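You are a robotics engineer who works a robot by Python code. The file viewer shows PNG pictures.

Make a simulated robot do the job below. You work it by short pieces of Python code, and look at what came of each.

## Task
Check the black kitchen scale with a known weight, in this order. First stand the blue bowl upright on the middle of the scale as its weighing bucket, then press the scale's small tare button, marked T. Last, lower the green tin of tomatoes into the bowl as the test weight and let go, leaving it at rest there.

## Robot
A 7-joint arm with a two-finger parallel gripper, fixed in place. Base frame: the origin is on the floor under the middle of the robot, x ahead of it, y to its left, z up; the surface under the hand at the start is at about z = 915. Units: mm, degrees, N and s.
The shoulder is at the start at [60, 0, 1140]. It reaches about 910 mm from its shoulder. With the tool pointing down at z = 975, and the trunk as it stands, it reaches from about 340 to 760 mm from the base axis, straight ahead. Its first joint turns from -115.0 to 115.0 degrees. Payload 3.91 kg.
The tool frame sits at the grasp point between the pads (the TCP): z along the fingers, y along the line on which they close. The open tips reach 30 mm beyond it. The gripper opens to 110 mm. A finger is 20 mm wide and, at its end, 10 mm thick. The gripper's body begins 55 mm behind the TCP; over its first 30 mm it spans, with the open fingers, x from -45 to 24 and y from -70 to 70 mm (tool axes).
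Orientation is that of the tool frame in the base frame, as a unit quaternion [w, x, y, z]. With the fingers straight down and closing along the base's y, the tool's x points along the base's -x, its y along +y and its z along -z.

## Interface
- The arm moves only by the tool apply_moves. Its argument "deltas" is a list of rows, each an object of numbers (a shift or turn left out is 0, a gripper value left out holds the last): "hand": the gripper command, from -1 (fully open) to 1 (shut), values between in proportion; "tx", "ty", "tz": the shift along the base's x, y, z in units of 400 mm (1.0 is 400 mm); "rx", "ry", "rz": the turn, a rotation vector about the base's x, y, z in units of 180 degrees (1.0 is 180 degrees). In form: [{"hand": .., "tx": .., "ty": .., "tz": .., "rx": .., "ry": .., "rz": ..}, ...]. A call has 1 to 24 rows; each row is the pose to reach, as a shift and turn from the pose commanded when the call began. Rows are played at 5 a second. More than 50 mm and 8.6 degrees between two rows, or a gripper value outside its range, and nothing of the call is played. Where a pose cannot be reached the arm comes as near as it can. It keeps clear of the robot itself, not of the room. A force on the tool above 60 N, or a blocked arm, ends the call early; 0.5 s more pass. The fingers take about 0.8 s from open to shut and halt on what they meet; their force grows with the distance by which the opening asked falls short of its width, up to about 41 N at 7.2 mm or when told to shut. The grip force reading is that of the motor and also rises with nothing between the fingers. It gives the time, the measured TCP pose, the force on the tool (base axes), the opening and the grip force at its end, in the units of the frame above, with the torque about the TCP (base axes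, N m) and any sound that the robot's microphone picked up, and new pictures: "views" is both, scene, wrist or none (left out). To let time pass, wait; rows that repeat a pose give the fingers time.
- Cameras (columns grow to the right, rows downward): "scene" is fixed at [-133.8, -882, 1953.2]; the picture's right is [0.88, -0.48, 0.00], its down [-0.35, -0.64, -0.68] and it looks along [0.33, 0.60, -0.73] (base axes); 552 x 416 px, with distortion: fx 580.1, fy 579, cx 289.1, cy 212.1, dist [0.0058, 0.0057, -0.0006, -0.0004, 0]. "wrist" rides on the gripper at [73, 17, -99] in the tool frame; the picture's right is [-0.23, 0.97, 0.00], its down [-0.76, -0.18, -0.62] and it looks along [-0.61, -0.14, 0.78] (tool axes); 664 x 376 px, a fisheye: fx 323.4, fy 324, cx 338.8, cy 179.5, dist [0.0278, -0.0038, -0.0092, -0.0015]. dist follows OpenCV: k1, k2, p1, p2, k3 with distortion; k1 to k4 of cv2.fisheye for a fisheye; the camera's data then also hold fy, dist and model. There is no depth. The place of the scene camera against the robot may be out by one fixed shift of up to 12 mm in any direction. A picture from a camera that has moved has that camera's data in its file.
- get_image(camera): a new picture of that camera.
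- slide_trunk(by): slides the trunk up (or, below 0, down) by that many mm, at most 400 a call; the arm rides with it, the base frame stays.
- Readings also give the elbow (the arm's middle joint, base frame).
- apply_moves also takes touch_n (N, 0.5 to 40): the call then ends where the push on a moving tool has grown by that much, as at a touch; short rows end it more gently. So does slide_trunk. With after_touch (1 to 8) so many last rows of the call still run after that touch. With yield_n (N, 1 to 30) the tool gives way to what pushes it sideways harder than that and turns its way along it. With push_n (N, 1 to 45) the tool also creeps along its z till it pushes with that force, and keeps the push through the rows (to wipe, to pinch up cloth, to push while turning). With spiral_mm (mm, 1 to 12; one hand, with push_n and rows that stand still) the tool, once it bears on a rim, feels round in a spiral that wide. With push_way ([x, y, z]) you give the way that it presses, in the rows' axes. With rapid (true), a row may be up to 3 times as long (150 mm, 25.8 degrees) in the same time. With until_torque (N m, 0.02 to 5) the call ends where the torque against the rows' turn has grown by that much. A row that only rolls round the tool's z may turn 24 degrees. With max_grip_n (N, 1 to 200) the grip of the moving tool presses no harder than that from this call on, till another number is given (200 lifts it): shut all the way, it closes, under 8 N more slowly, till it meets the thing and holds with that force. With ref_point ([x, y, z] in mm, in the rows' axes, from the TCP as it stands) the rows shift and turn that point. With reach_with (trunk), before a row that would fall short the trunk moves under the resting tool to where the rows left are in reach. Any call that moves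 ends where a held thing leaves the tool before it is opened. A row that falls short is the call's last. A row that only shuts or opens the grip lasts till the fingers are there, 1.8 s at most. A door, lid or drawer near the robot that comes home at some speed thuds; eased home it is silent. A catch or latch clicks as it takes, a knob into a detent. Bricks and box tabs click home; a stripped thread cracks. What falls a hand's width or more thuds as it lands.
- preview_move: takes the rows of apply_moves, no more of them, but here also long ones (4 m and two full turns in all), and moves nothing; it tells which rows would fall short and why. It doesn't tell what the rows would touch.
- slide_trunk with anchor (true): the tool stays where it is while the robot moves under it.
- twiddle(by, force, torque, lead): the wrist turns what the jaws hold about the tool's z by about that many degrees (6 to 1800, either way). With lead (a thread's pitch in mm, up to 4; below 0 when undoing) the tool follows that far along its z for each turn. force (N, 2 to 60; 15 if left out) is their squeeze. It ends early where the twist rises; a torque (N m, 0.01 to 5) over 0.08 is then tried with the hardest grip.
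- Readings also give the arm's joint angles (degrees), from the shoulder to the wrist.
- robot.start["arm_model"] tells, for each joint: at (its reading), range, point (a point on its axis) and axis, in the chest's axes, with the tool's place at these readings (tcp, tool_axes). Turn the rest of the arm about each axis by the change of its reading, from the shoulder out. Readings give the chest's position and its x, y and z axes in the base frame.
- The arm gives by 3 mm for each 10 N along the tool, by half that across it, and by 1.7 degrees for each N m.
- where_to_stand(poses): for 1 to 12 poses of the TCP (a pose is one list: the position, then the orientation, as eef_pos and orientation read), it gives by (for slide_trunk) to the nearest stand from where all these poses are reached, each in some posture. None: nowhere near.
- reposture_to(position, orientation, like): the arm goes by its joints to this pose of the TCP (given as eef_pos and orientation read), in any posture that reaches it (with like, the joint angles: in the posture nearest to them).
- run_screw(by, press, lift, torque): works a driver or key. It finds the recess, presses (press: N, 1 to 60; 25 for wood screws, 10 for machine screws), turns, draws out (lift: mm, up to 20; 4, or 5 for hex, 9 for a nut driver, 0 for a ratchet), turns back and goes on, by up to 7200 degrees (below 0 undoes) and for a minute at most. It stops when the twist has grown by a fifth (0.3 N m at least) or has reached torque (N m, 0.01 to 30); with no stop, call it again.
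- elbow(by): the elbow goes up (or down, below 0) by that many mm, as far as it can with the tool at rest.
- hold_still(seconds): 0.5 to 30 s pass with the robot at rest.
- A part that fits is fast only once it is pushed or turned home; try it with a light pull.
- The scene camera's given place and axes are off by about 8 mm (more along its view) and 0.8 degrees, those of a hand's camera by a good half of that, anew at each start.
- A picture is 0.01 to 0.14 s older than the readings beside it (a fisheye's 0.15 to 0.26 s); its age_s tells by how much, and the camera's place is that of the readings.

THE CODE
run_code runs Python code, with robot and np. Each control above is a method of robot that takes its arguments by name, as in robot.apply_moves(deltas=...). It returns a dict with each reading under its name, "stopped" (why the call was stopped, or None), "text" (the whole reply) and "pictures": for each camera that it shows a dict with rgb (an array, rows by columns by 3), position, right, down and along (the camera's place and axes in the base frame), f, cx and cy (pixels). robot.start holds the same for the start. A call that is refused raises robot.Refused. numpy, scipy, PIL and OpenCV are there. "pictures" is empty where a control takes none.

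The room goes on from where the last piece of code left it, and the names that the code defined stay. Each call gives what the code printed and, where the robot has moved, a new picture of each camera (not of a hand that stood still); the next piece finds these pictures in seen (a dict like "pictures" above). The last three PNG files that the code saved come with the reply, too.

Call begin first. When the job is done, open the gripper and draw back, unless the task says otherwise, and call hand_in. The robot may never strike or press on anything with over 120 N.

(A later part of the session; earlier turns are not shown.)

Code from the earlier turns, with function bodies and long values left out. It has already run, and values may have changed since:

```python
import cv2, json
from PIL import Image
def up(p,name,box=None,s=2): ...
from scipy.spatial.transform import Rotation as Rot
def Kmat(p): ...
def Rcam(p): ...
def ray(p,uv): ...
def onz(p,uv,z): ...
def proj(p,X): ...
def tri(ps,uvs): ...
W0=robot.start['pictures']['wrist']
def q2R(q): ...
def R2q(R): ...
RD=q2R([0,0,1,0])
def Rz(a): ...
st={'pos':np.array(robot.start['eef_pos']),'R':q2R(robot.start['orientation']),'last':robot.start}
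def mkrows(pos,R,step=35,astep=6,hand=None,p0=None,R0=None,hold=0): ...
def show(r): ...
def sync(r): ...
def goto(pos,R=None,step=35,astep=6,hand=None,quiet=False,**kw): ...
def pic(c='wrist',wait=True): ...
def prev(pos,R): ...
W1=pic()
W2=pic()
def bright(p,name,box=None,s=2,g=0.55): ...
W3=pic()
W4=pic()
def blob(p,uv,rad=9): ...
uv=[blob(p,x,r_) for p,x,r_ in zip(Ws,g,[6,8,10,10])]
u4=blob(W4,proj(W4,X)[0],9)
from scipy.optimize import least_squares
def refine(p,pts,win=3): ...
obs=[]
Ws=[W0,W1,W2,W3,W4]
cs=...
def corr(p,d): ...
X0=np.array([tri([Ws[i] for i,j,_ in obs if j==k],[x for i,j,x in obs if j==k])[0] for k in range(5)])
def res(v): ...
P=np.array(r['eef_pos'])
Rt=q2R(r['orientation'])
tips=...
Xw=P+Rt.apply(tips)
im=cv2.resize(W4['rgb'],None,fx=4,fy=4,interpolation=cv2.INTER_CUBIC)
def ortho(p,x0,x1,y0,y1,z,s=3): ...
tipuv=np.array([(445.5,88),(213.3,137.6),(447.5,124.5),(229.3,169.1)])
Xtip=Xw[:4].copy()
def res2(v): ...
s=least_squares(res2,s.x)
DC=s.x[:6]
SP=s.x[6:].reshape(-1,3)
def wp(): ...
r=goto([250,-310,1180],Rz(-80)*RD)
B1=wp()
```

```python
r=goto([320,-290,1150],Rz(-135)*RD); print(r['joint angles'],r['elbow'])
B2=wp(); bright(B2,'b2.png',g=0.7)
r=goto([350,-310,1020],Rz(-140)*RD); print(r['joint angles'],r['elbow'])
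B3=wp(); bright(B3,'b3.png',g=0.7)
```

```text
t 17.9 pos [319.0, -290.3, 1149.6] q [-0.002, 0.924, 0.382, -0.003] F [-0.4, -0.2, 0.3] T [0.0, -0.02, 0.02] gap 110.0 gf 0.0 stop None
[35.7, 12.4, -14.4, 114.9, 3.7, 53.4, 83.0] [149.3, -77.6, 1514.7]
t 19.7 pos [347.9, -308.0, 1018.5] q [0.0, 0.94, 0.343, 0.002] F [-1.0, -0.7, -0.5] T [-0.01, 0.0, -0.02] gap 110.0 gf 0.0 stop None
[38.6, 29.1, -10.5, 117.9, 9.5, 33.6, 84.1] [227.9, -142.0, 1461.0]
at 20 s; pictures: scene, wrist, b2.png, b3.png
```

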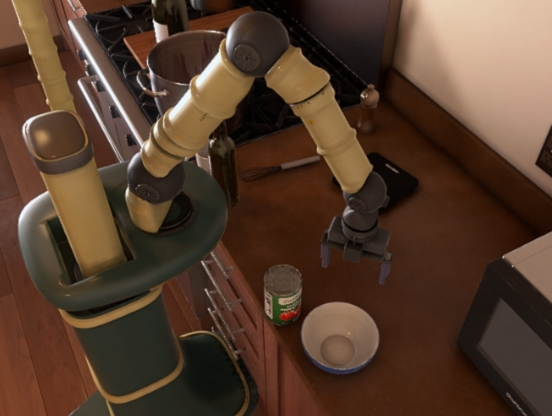

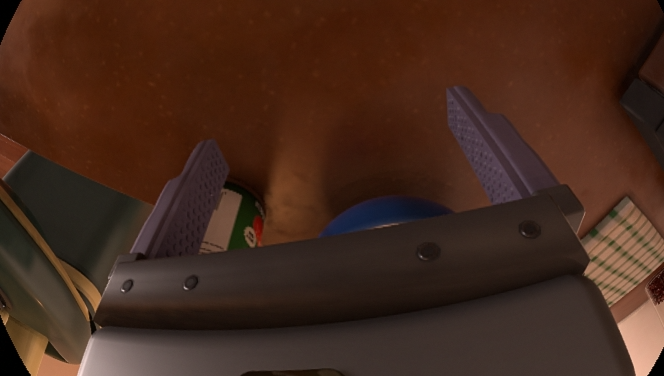

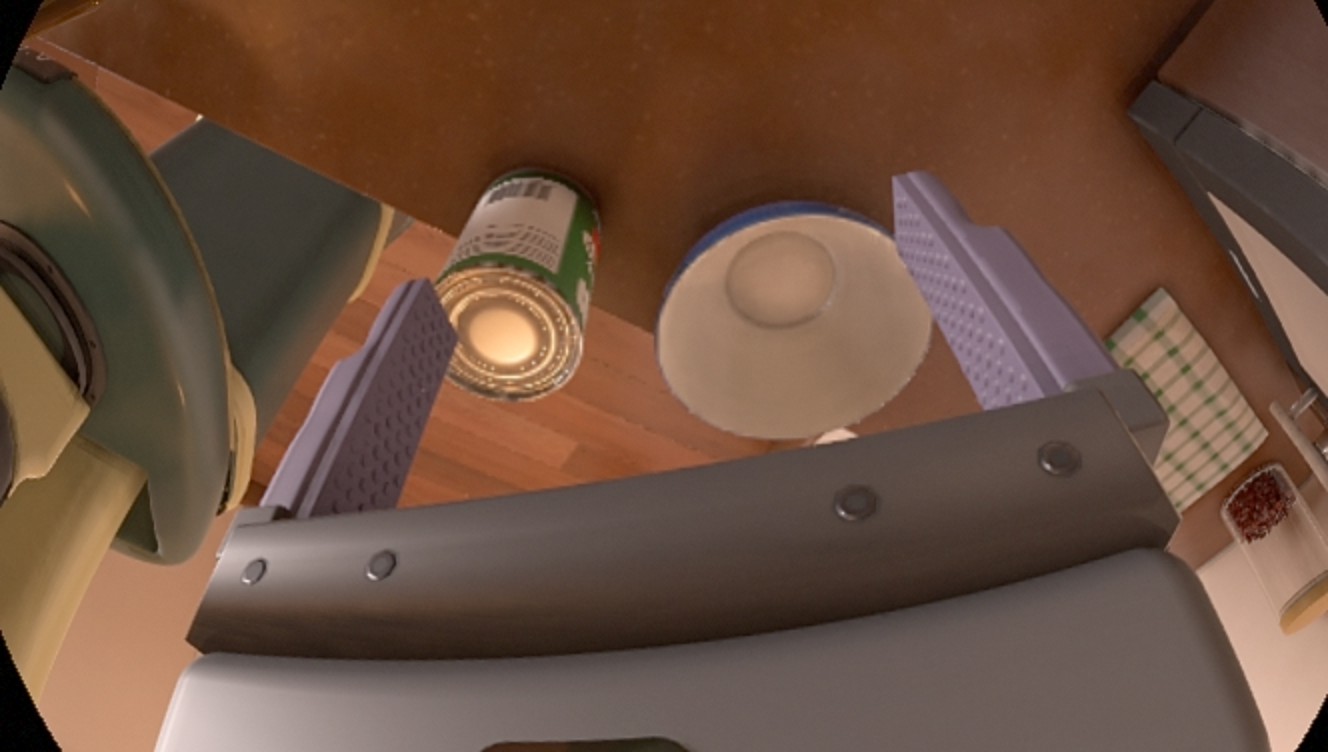

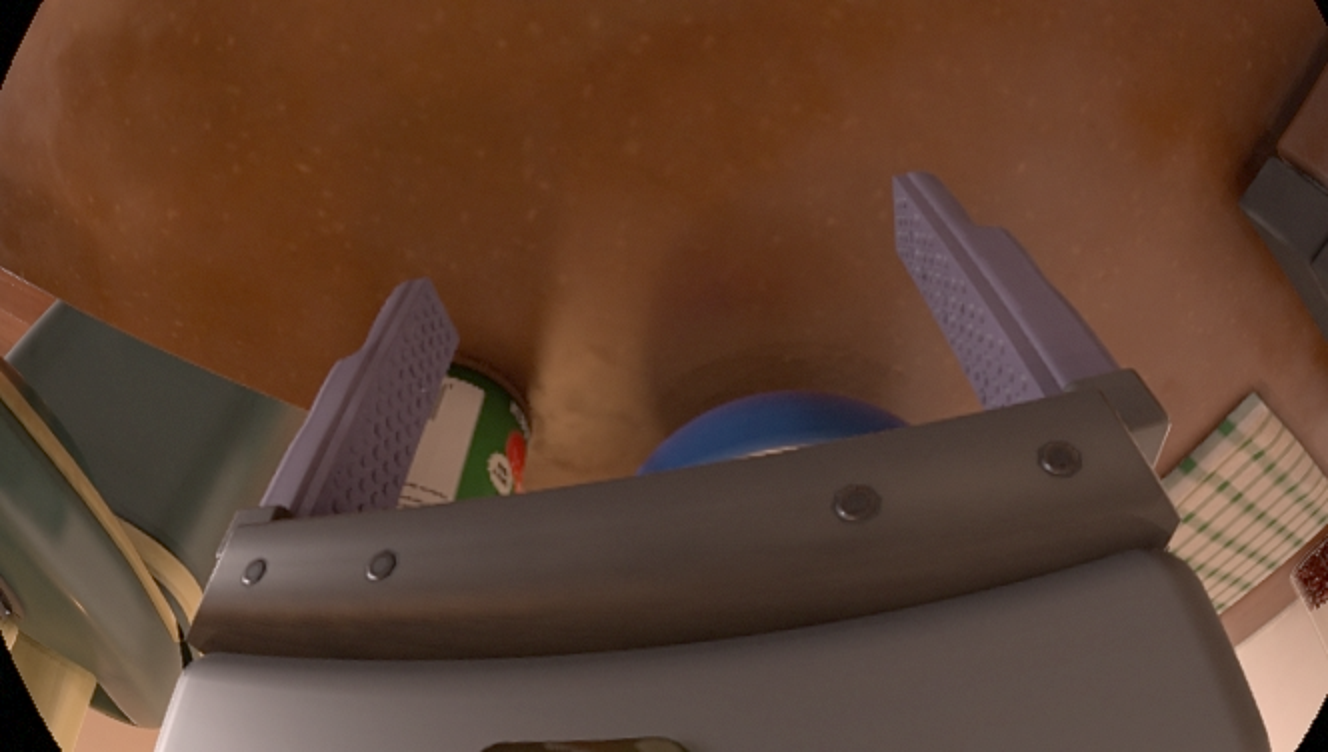

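```python
def Rx(a): return Rot.from_euler('x',a,degrees=True)
def Ry(a): return Rot.from_euler('y',a,degrees=True)
Rv=Rz(-140)*Ry(-28)*RD
print(Rv.apply([0,0,1]))
prev([360,-300,1000],Rv)
r=goto([360,-300,1000],Rv); print(r['joint angles'],r['elbow'])
B4=wp(); bright(B4,'b4.png',g=0.7)
def fitc(ps,uvs,x0):
    def f(v):
        e=[]
        for p,u in zip(ps,uvs):
            X=onz(p,(np.array(u,float)-0.5)/2,v[2]); e+=list(np.hypot(X[:,0]-v[0],X[:,1]-v[1])-v[3])
        return np.array(e)
    s=least_squares(f,x0); return s.x, np.round(s.fun,1)
rb1=[(536,268),(560,200),(610,161),(670,148),(730,160),(785,201),(808,262),(790,325),(740,370),(675,384),(610,371),(560,332)]
rb2=[(658,340),(680,275),(730,232),(800,213),(860,222),(930,325),(910,380),(860,420),(790,438),(730,430),(680,398)]
print('rim',fitc([B1,B2],[rb1,rb2],[235,-410,985,75]))
bb1=[(617,228),(672,178),(725,225),(672,277)]; bb2=[(727,280),(782,231),(835,275),(780,326)]
print('bottom',fitc([B1,B2],[bb1,bb2],[235,-410,925,30]))
t1=[(440,40),(460,93),(495,120),(540,130),(585,113),(618,75),(629,30)]
t2=[(480,266),(530,274),(570,305),(583,345),(560,387),(515,401),(470,391),(445,280)]
print('tin',fitc([B1,B2],[t1,t2],[187,-273,1025,37]))
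```

```text
[-0.36 -0.3  -0.88]
every row is in reach
t 21.6 pos [359.0, -300.3, 998.9] q [0.082, 0.913, 0.33, -0.227] F [0.4, -0.4, 0.6] T [0.04, 0.02, 0.03] gap 110.0 gf 0.1 stop None
[8.8, 39.9, -32.2, 115.0, -11.5, 37.5, 114.0] [329.4, -62.6, 1413.4]
rim (array([ 248.65, -414.69,  986.59,   73.05]), array([-0. , -0.1,  0.2, -0. , -0.7, -0.8, -0.4,  0.4,  2.3,  1.2,  0.6,
       -0.4,  0.4,  0.9,  1.1,  0.3, -0.9, -2.2,  0.1, -0.3, -1.1, -0.8,
        0.2]))
bottom (array([ 248.54, -413.98,  929.5 ,   32.95]), array([-0.3, -0.2, -0.2,  1.9,  0.2,  0.7, -1.5, -0.7]))
tin (array([ 200.84, -277.08, 1026.07,   37.11]), array([-0. ,  0.1,  0.2,  0.9, -0.2, -0.4,  0.6,  0.3,  0.1, -0.1, -0.5,
       -0.4, -0. , -0.1, -0.4]))
at 22 s; pictures: scene, wrist, b4.png
```

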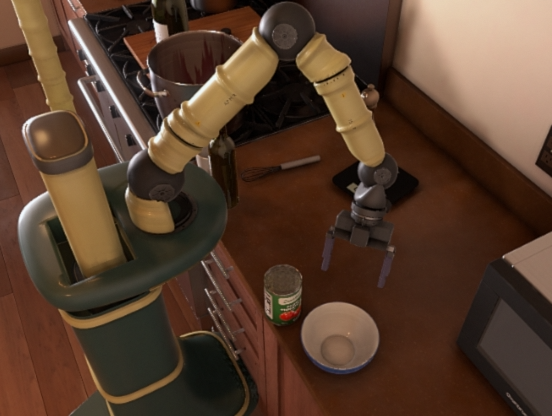

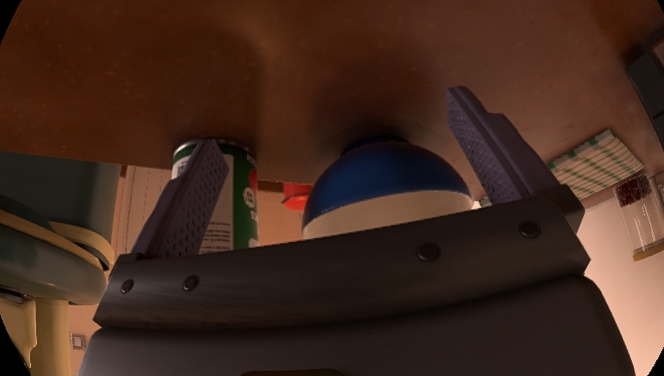

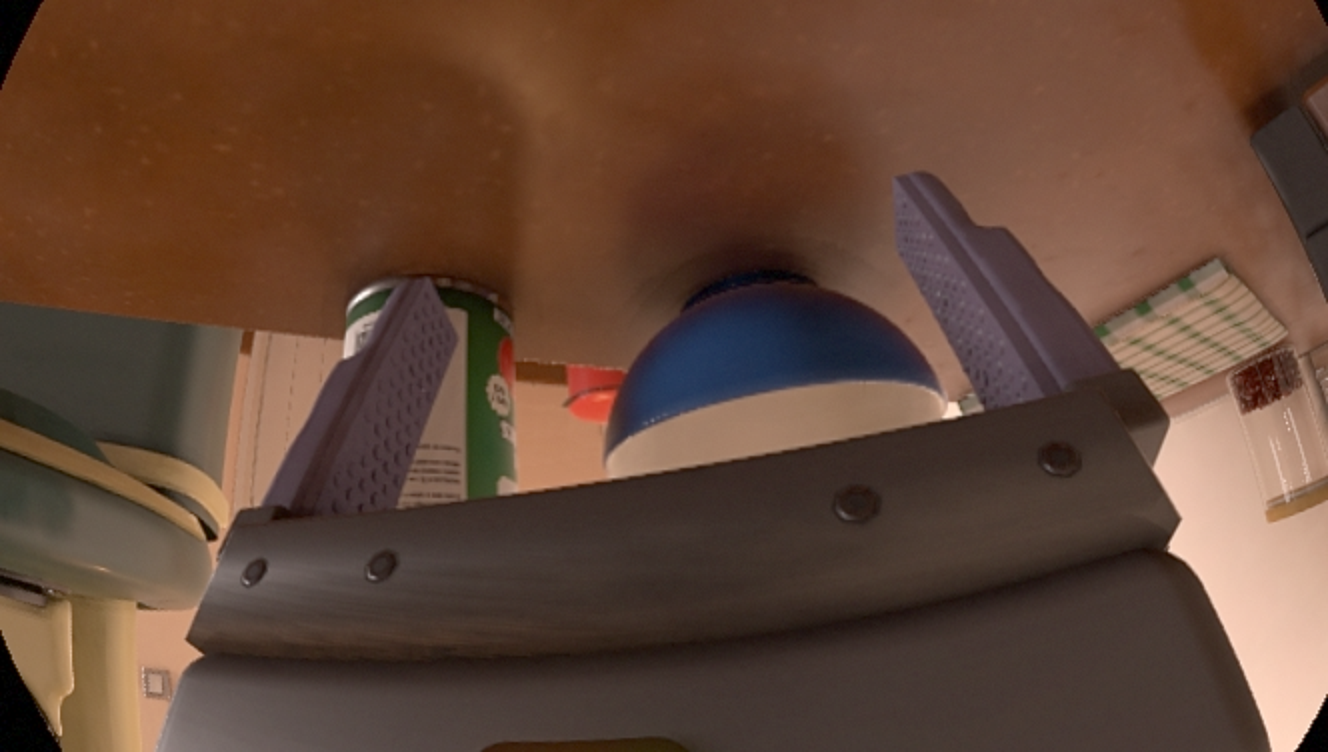

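```python
up({'rgb':(255*(B4['rgb']/255.)**0.55).astype(np.uint8)},'b4z.png',box=(290,115,490,250),s=6)
rb4=[(606,462),(640,432),(700,408),(770,390),(840,381),(900,382),(938,392)]
print('rim',fitc([B1,B2,B4],[rb1,rb2,rb4],[235,-410,985,75]))
silL=[(605,455),(606,425),(615,395),(632,364),(655,337),(682,314)]
silR=[(947,400),(937,378),(915,347),(885,320),(850,299),(818,286)]
C=np.array([248.6,-414.5])
for z in range(920,992,5):
    o=[]
    for sil in (silL,silR):
        sil=np.array(sil,float); t=np.linspace(0,len(sil)-1,60); d=np.c_[np.interp(t,range(len(sil)),sil[:,0]),np.interp(t,range(len(sil)),sil[:,1])]
        X=onz(B4,(d-.5)/2,z); o.append(np.hypot(*(X[:,:2]-C).T).min())
    print(z,np.round(o,1))
foot=[(684,306),(700,288),(730,274),(765,269),(795,273),(815,283)]
for z in (912,915,918,921):
    X=onz(B4,(np.array(foot)-.5)/2,z); print(z,np.hypot(*(X[:,:2]-C).T))
tb=[(347,310),(360,290),(390,278),(430,275),(470,282),(500,297),(514,318)]
for z in (912,915,918,921):
    X=onz(B4,(np.array(tb)-.5)/2,z); print(z,np.hypot(*(X[:,:2]-[200.8,-277.1]).T))
```

```text
rim (array([ 247.74, -416.03,  983.82,   73.87]), array([-1.1, -1.1, -0.6, -0.5, -0.8, -0.5,  0.3,  1.2,  2.9,  1.4,  0.3,
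       -1.1,  0.3,  0.5,  0.5, -0.4, -1.5, -2.3,  0.4,  0.2, -0.5, -0.3,
        0.4,  2.1,  0.9,  0.7,  1.1,  0.3, -1.3, -1.7]))
920 [36.2 33.4]
925 [40.2 38.1]
930 [45.6 43.2]
935 [51.3 48.4]
940 [56.5 52.5]
945 [60.9 56.6]
950 [64.7 60.1]
955 [67.7 63. ]
960 [70.4 65.8]
965 [72.2 67.8]
970 [73.8 69.5]
975 [74.4 71.1]
980 [75.  71.9]
985 [77.  72.7]
990 [82.7 76.5]
912 [33.14 30.75 28.97 27.2  26.95 29.83]
915 [34.21 34.27 33.87 32.14 30.41 30.63]
918 [36.12 38.18 38.82 37.14 34.35 32.41]
921 [38.74 42.4  43.81 42.17 38.63 35.  ]
912 [40.71 35.71 31.18 28.18 27.84 30.49 36.12]
915 [39.61 37.3  34.85 32.95 32.08 32.61 35.1 ]
918 [39.26 39.51 38.79 37.74 36.49 35.37 34.93]
921 [39.7  42.23 42.94 42.52 41.01 38.61 35.64]
at 22 s; pictures: b4z.png
```

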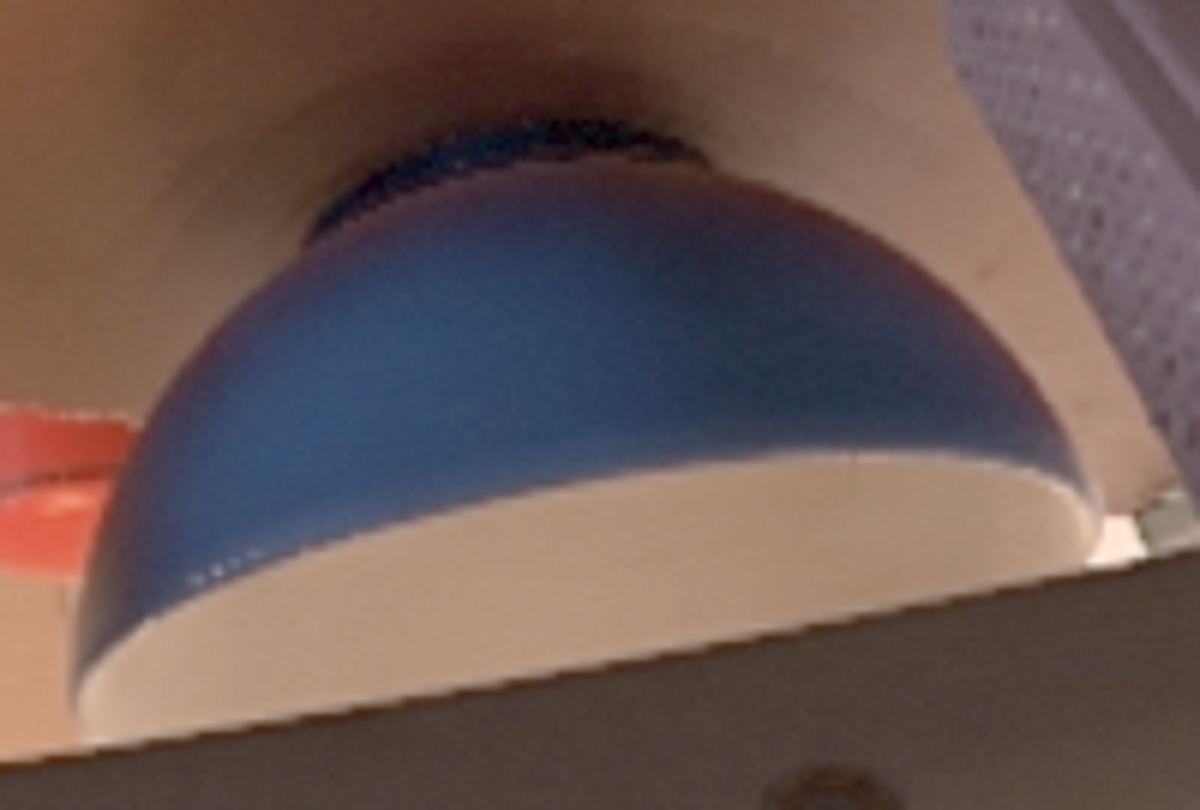

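```python
def H(g): return float(1-2*g/110)
Rg=Rx(15)*RD
G=np.array([248.3,-488.2,987.]); ax=Rg.apply([0,0,1])
goto([380,-320,1130],Rz(-110)*RD)
prev([300,-450,1130],RD)
r=goto([300,-450,1130],RD,hand=H(44)); print(r['joint angles'])
B5=wp()
prev(G,Rg)
r=goto(G-ax*60,Rg,step=25); print(r['joint angles'],r['elbow'])
B6=wp()
def circ(c,r,z,n=90):
    t=np.linspace(0,2*np.pi,n); return np.c_[c[0]+r*np.cos(t),c[1]+r*np.sin(t),np.full(n,z)]
def over(p,pts,name,s=2,g=0.7,box=None):
    a=(255*(p['rgb']/255.)**g).astype(np.uint8); im=cv2.resize(a,None,fx=s,fy=s,interpolation=cv2.INTER_CUBIC)
    for X in pts:
        for u in proj(p,X): 
            if np.all(np.abs(u)<5000): cv2.circle(im,(int((u[0]+.5)*s),int((u[1]+.5)*s)),1,(0,255,0),-1)
    if box: im=im[box[1]*s:box[3]*s,box[0]*s:box[2]*s]
    Image.fromarray(im).save(name)
over(B5,[circ((248.3,-415),74,985)],'b5.png'); over(B6,[circ((248.3,-415),74,985),circ((248.3,-415),33,929)],'b6.png')
```

```text
t 24.1 pos [379.5, -318.5, 1131.5] q [0.003, 0.819, 0.574, -0.001] F [0.5, 1.0, 0.1] T [-0.03, 0.01, 0.01] gap 110.0 gf 0.0 stop None
every row is in reach
t 28.3 pos [297.9, -449.2, 1128.5] q [-0.001, 0.001, 1.0, 0.0] F [-0.1, 0.0, -0.3] T [0.0, 0.0, 0.01] gap 43.8 gf 0.0 stop None
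[69.9, 29.5, 11.4, 91.4, -6.5, 59.8, -56.6]
every row is in reach
t 30.3 pos [246.9, -502.4, 1045.5] q [0.001, 0.002, 0.991, 0.13] F [0.0, 0.4, 0.1] T [-0.01, 0.03, 0.03] gap 43.8 gf 0.1 stop None
[78.0, 46.4, 11.6, 77.5, -3.1, 70.8, -67.4] [128.7, -297.7, 1382.1]
at 31 s; pictures: scene, wrist, b5.png, b6.png
```

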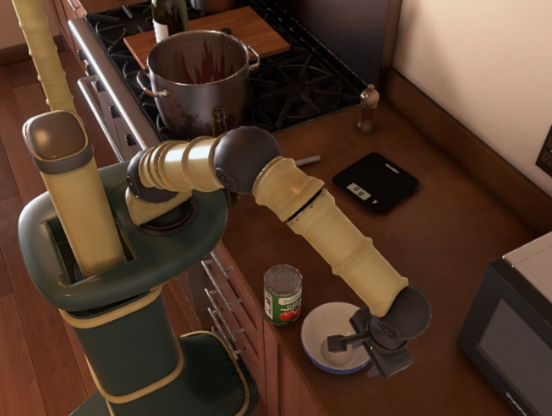

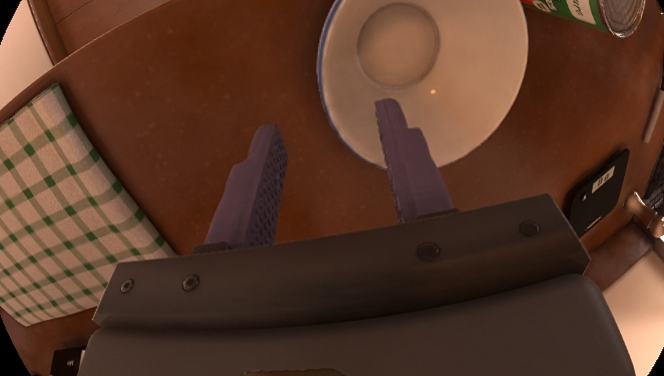

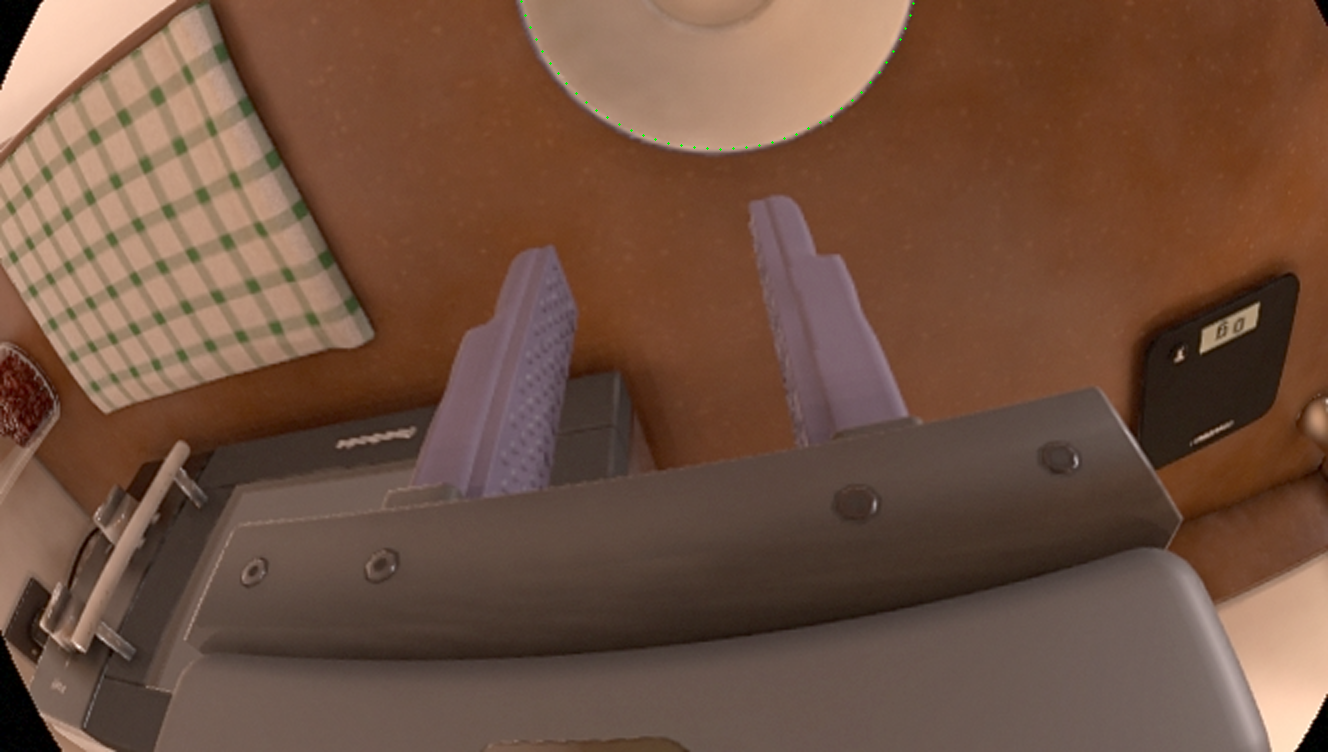

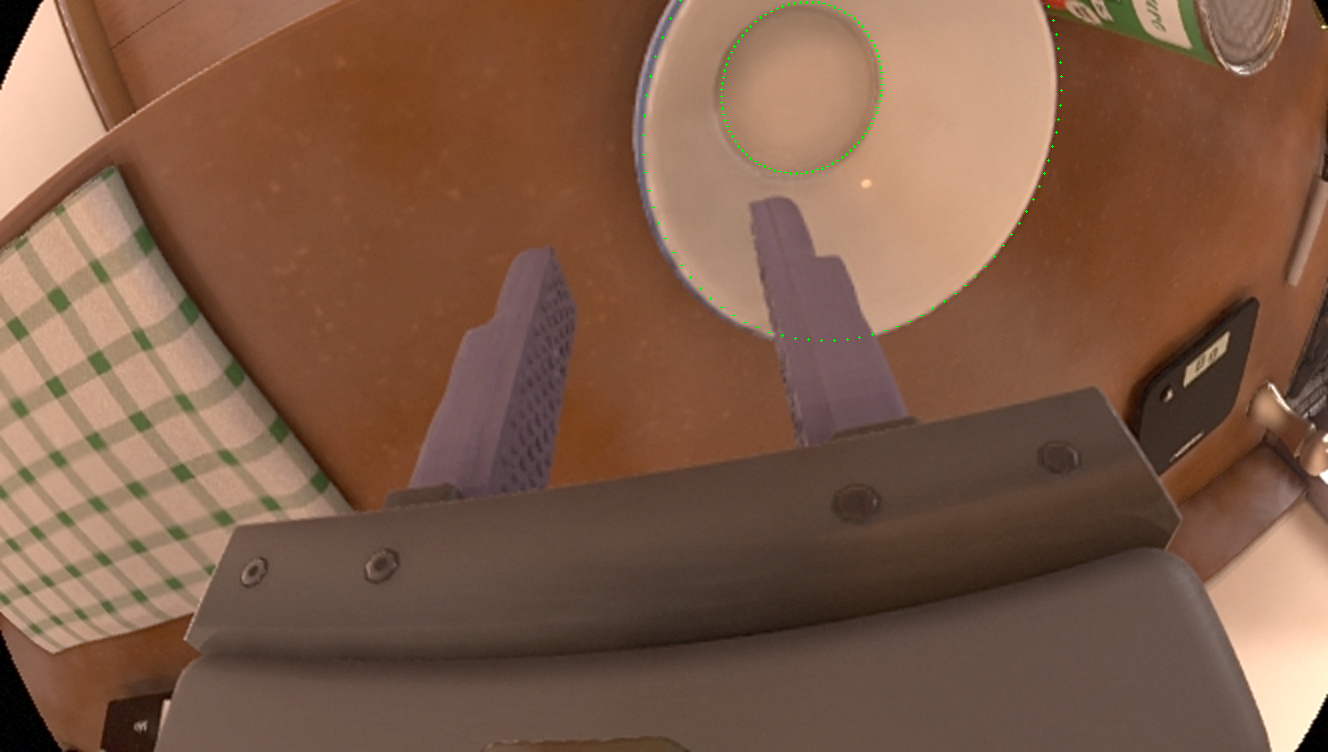

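```python
r=goto(G+[1.5,-2,0],Rg,step=15,touch_n=3)
B7=wp(); show(robot.hold_still(seconds=0.5))
over(B7,[circ((248.6,-416),74,985),circ((248.6,-416),33,929)],'b7.png')
```

```text
t 33.8 pos [248.1, -490.0, 985.7] q [0.001, 0.002, 0.992, 0.13] F [0.8, -0.4, -0.4] T [-0.01, 0.03, 0.01] gap 43.8 gf 0.0 stop None
t 34.8 pos [248.1, -490.0, 985.8] q [0.001, 0.002, 0.992, 0.13] F [-0.6, -0.2, 0.5] T [-0.01, 0.02, 0.01] gap 43.8 gf 0.1 stop None
at 35 s; pictures: scene, wrist, b7.png
```

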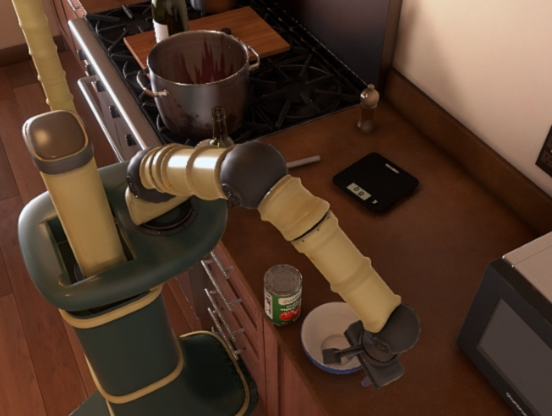

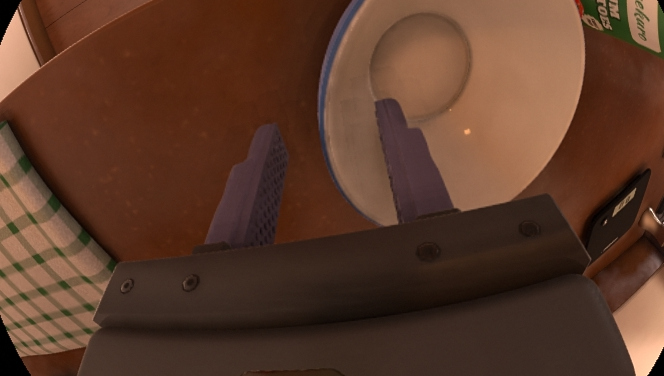

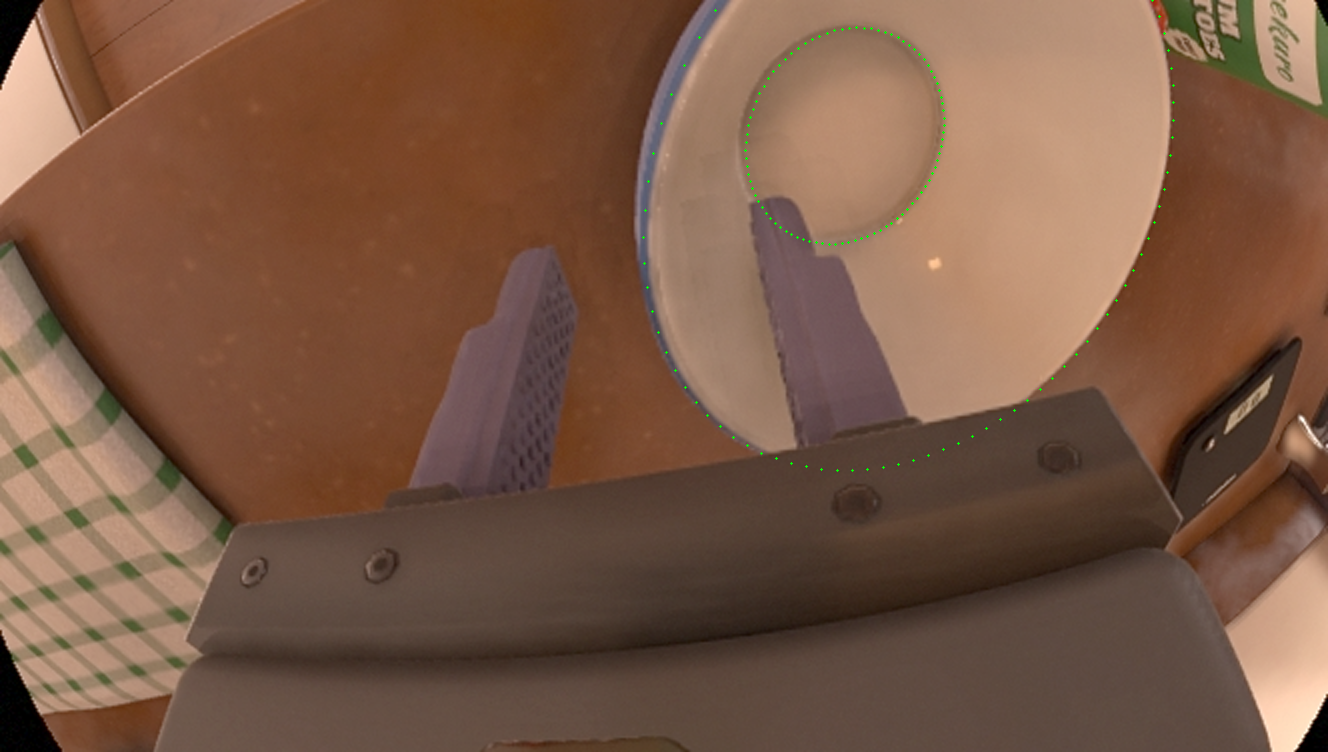

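```python
r=robot.apply_moves(deltas=[{'hand':H(g)} for g in (36,28,20,15,11,8,5,2,0,0,0)]); show(r)
r=robot.hold_still(seconds=0.7); show(r)
B8=wp(); over(B8,[circ((248.6,-416),74,985),circ((248.6,-416),33,929)],'b8.png')
```

```text
t 37.3 pos [247.7, -490.2, 985.9] q [0.002, 0.002, 0.992, 0.13] F [-0.8, -0.5, -0.1] T [-0.02, -0.02, 0.01] gap 9.8 gf 39.7 stop None
t 38.0 pos [247.7, -490.2, 985.9] q [0.002, 0.002, 0.992, 0.13] F [-0.7, 0.7, 1.1] T [0.04, -0.01, 0.02] gap 9.8 gf 39.6 stop None
at 39 s; pictures: scene, wrist, b8.png
```

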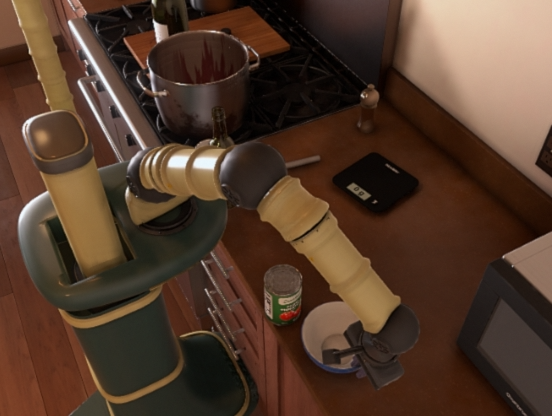

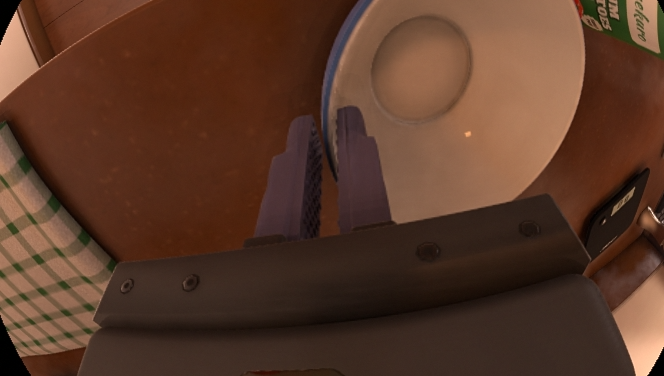

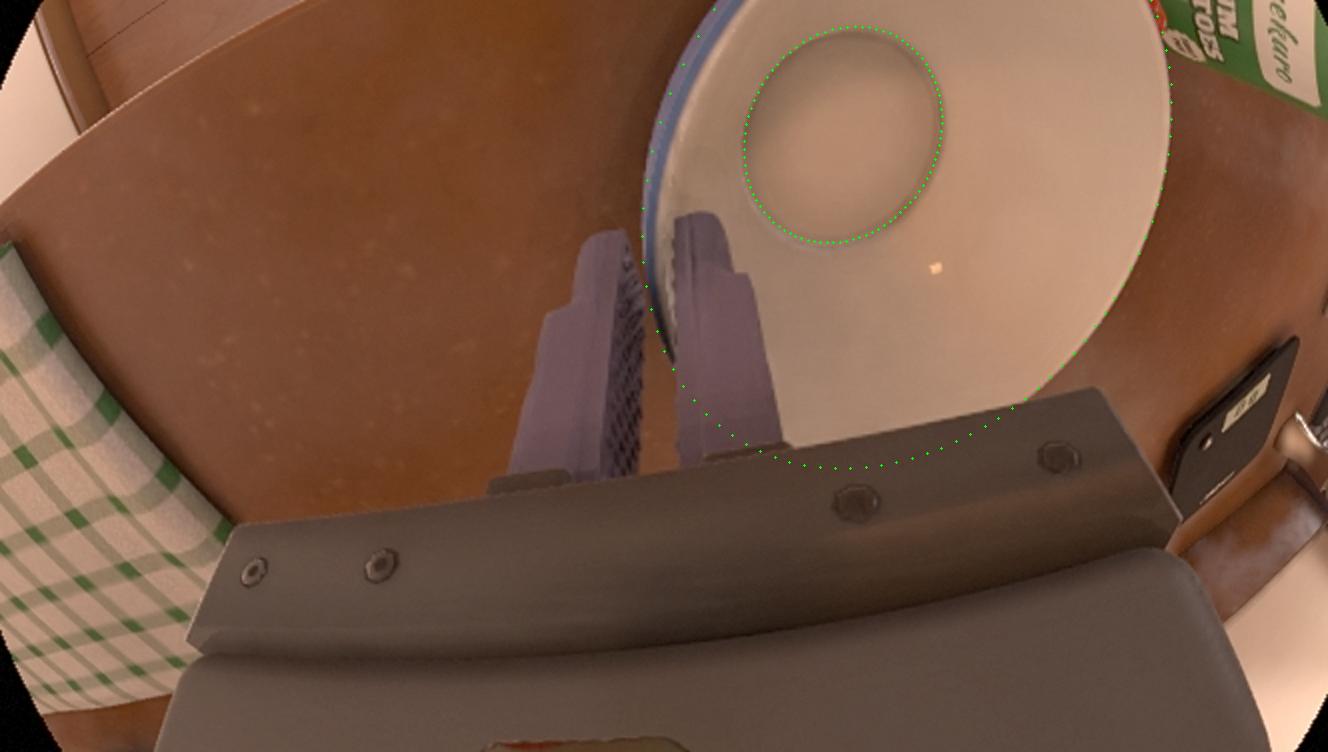

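```python
Pg=np.array(r['eef_pos']); Rgm=q2R(r['orientation'])
r=goto(st['pos']+[0,0,30],step=6)
r=robot.hold_still(seconds=1.5); show(r)
B9=wp(); d=np.array(r['eef_pos'])-Pg
over(B9,[circ((249,-415),74,985)+d,circ((249,-415),33,929)+d],'b9.png')
Image.fromarray(np.hstack([ortho(corr(p,DC),460,720,-180,80,936.3,2.5) for p in (W0,W1)])).save('o.png')
```

```text
t 39.9 pos [247.8, -490.0, 1017.2] q [0.0, 0.002, 0.992, 0.13] F [-1.0, 0.4, -2.8] T [-0.26, -0.01, 0.02] gap 9.9 gf 40.1 stop None
t 41.4 pos [248.0, -490.3, 1016.8] q [0.0, 0.002, 0.992, 0.129] F [-0.2, 0.4, -3.7] T [-0.22, -0.01, 0.0] gap 9.9 gf 39.4 stop None
at 42 s; pictures: scene, wrist, b9.png, o.png
```

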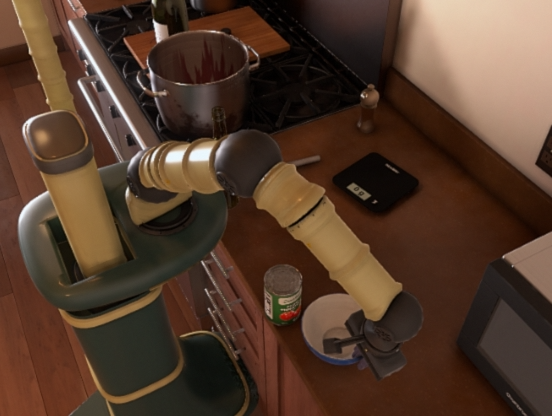

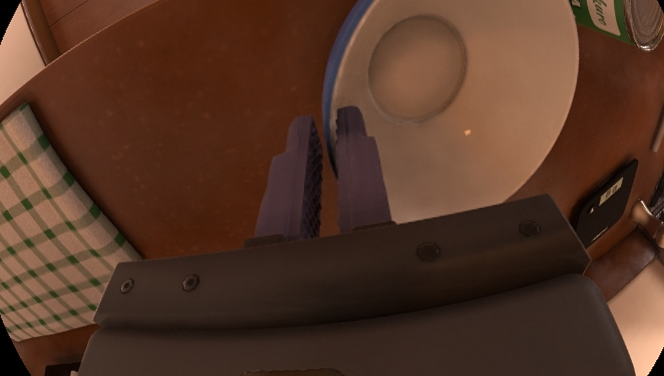

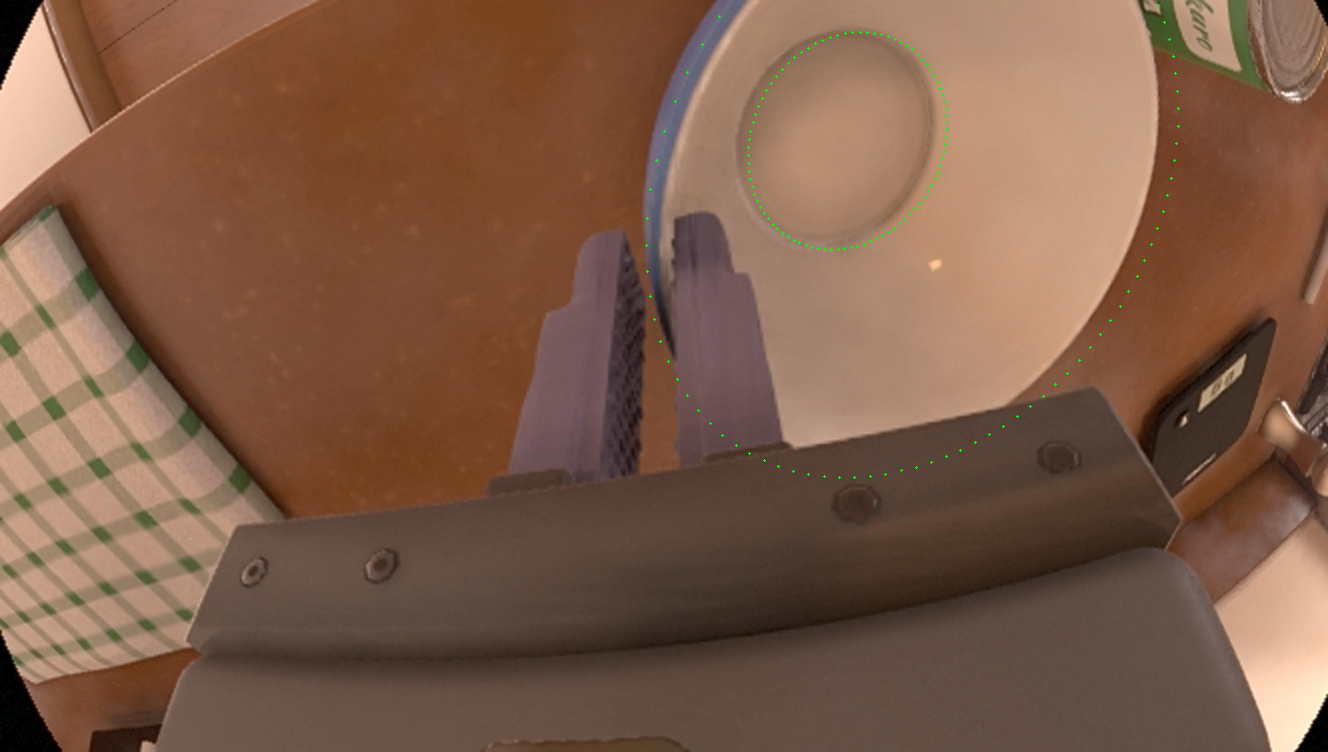

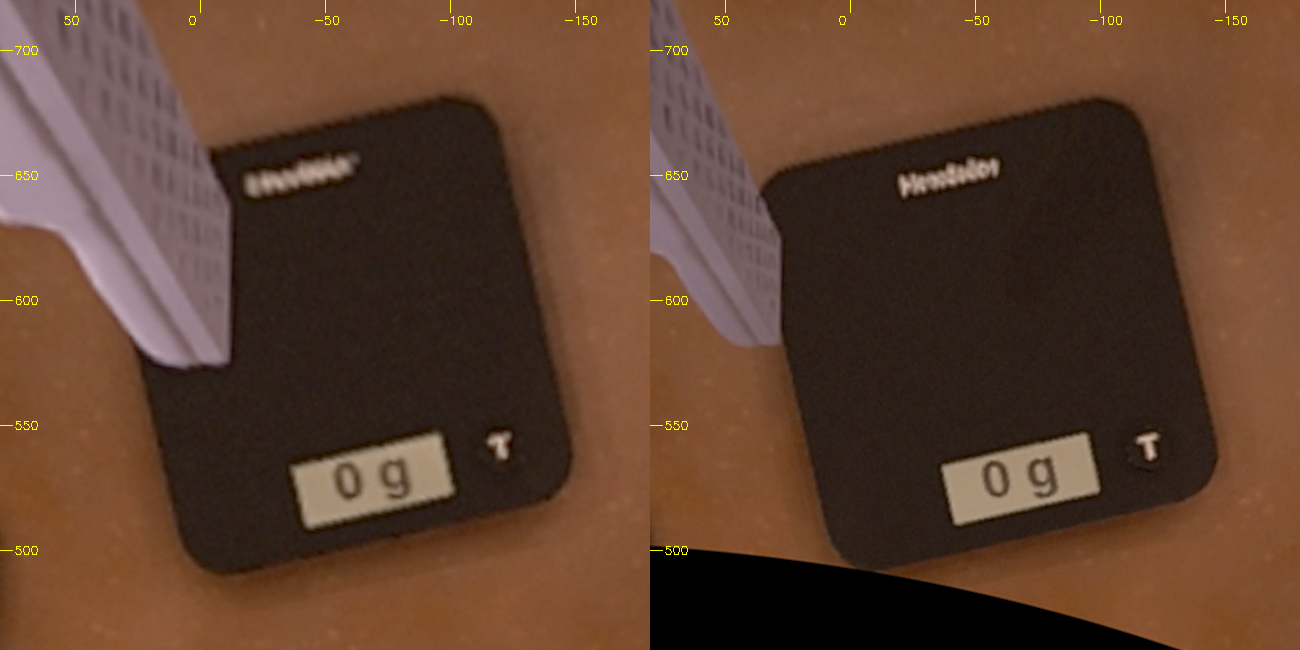

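```python
rimp=np.array([(1148,20),(1158,100),(1150,180),(1122,258),(1080,330),(1020,392),(646,220),(660,125),(715,5)],float)
botp=np.array([(738,150),(760,78),(845,30),(915,60),(933,120),(905,200),(830,247),(762,220)],float)
def fit_pose(p,rimp,botp,c0,piv):
    def model(v):
        Rb=Rot.from_rotvec([v[0],v[1],0],degrees=True)
        f=lambda X: Rb.apply(X-piv)+piv+v[2:5]
        return f
    def f(v):
        m=model(v); e=[]
        for pts,X in ((rimp,circ(c0,74,c0[2],1500)),(botp,circ(c0,33,c0[2]-56,1500))):
            u=proj(p,m(X)); q=(pts-.5)/2
            e+=list(np.linalg.norm(q[:,None]-u[None],axis=2).min(1))
        return np.r_[e,v[2:5]/1.5]
    s=least_squares(f,[-3,0,0,0,0],diff_step=None,x_scale=1.0,method='trf',jac='3-point')
    return s.x,model(s.x),s.fun
c0=np.array([249,-415,985.])+d
v,m,e=fit_pose(B9,rimp,botp,c0,st['pos']+ax*16); print(v,e)
print('foot centre rel TCP',m(c0-[0,0,70])-np.array(r['eef_pos']))
goto([262,-490,1120],step=12)
r=goto([420,-300,1120],step=20)
r=goto([585,-129,1060],step=20); print(r['joint angles'],r['elbow'])
B10=wp(); r=robot.hold_still(seconds=1); show(r); d2=np.array(r['eef_pos'])-Pg-d
over(B10,[m(circ(c0,74,c0[2]))+d2,m(circ(c0,33,c0[2]-56))+d2],'b10.png')
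```

```text
[-2.31 -0.41 -0.97 -0.17 -1.34] [ 1.01  0.32  0.35  1.11  0.66  1.27  0.54  0.44  0.83  0.42  0.09  0.81
  1.44  0.81  0.46  1.64  0.32 -0.65 -0.11 -0.89]
foot centre rel TCP [  0.74  72.73 -75.06]
t 44.0 pos [263.0, -490.5, 1120.6] q [0.0, 0.002, 0.992, 0.129] F [0.4, 0.2, -3.8] T [-0.26, -0.01, 0.01] gap 9.9 gf 39.4 stop None
t 47.1 pos [418.3, -299.7, 1120.5] q [0.0, 0.002, 0.992, 0.129] F [0.3, 0.6, -3.2] T [-0.27, -0.02, 0.02] gap 9.9 gf 39.8 stop None
t 50.1 pos [584.8, -130.1, 1059.1] q [0.0, 0.002, 0.992, 0.129] F [0.0, -1.0, -2.8] T [-0.23, 0.0, 0.01] gap 9.9 gf 39.8 stop None
[31.2, 41.8, 19.6, 85.6, 1.6, 58.4, -16.6] [310.3, -137.0, 1405.1]
t 51.6 pos [584.9, -129.9, 1059.1] q [0.0, 0.002, 0.992, 0.129] F [0.3, 0.2, -3.0] T [-0.24, -0.01, -0.03] gap 9.9 gf 39.8 stop None
at 52 s; pictures: scene, wrist, b10.png
```

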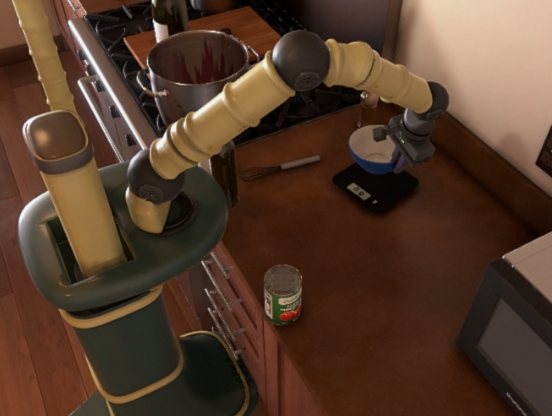

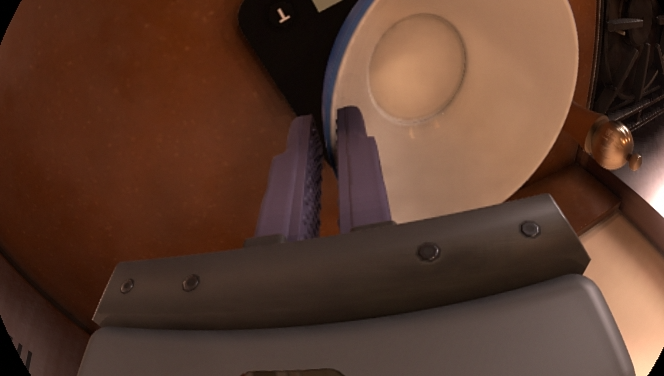

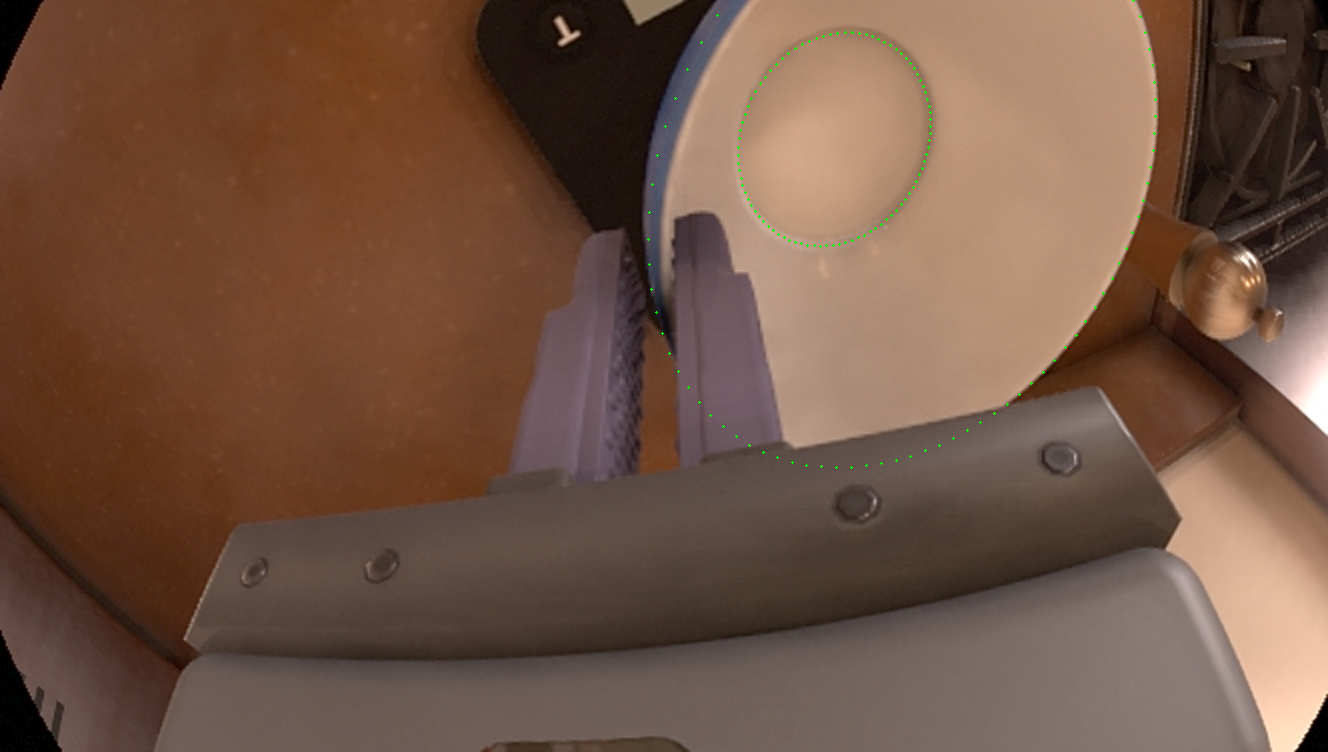

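```python
Rp=Rx(17)*RD
r=goto([586,-129.3,1022],Rp,step=10)
r=robot.hold_still(seconds=1); show(r)
print(proj(wp(),SP[4]), blob(pic(wait=False),proj(wp(),SP[4])[0],12))
r=goto([586,-129.3,1000],Rp,step=1.5,touch_n=2)
r=robot.hold_still(seconds=1); show(r)
B11=wp(); bright(B11,'b11.png',g=0.7)
S=pic('scene',False); up(S,'s.png',box=(310,110,450,230),s=6)
```

```text
t 53.5 pos [584.8, -128.7, 1021.7] q [0.0, 0.001, 0.989, 0.148] F [0.1, 0.0, -2.6] T [-0.25, 0.0, -0.04] gap 9.9 gf 39.5 stop None
t 54.5 pos [584.8, -128.7, 1021.7] q [0.0, 0.001, 0.989, 0.148] F [0.0, 0.0, -3.2] T [-0.23, 0.01, -0.01] gap 9.9 gf 39.7 stop None
[[283.46  19.34]] (np.float64(281.5590467738568), np.float64(23.652876383378576))
!!  clock: 59.0
eef_pos: [584.8, -127.5, 1003.4]
orientation: [0.002, 0.002, 0.989, 0.15]
wrist_force: [-0.4, 0.0, -1.0]
ft_torque: [-0.08, -0.07, 0.0]
finger_gap: 9.9
grasp_force: 39.5
joint angles: [32.2, 47.2, 20.0, 87.3, 2.5, 52.5, -19.0]
elbow: [327.6, -154.8, 1378.0]
joints allow a turn about the tool's z of: [230.0, -200.0]
trunk travel left (down, up): [-725.0, 265.0]
chest position: [0.4, 1.0, 1138.8]
chest axes: [[1.0, 0.0, -0.0002], [0.0, 1.0, 0.0001], [0.0002, -0.0001, 1.0]]
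stopped in row 15: the force on the tool changed by as much as was asked; the commanded pose now lies on the row's line, as far along as the tool got
t 60.0 pos [584.5, -127.2, 1003.4] q [0.002, 0.003, 0.989, 0.15] F [0.0, 0.2, -1.8] T [-0.17, -0.07, -0.07] gap 9.9 gf 39.6 stop None
at 61 s; pictures: scene, wrist, b11.png, s.png
```

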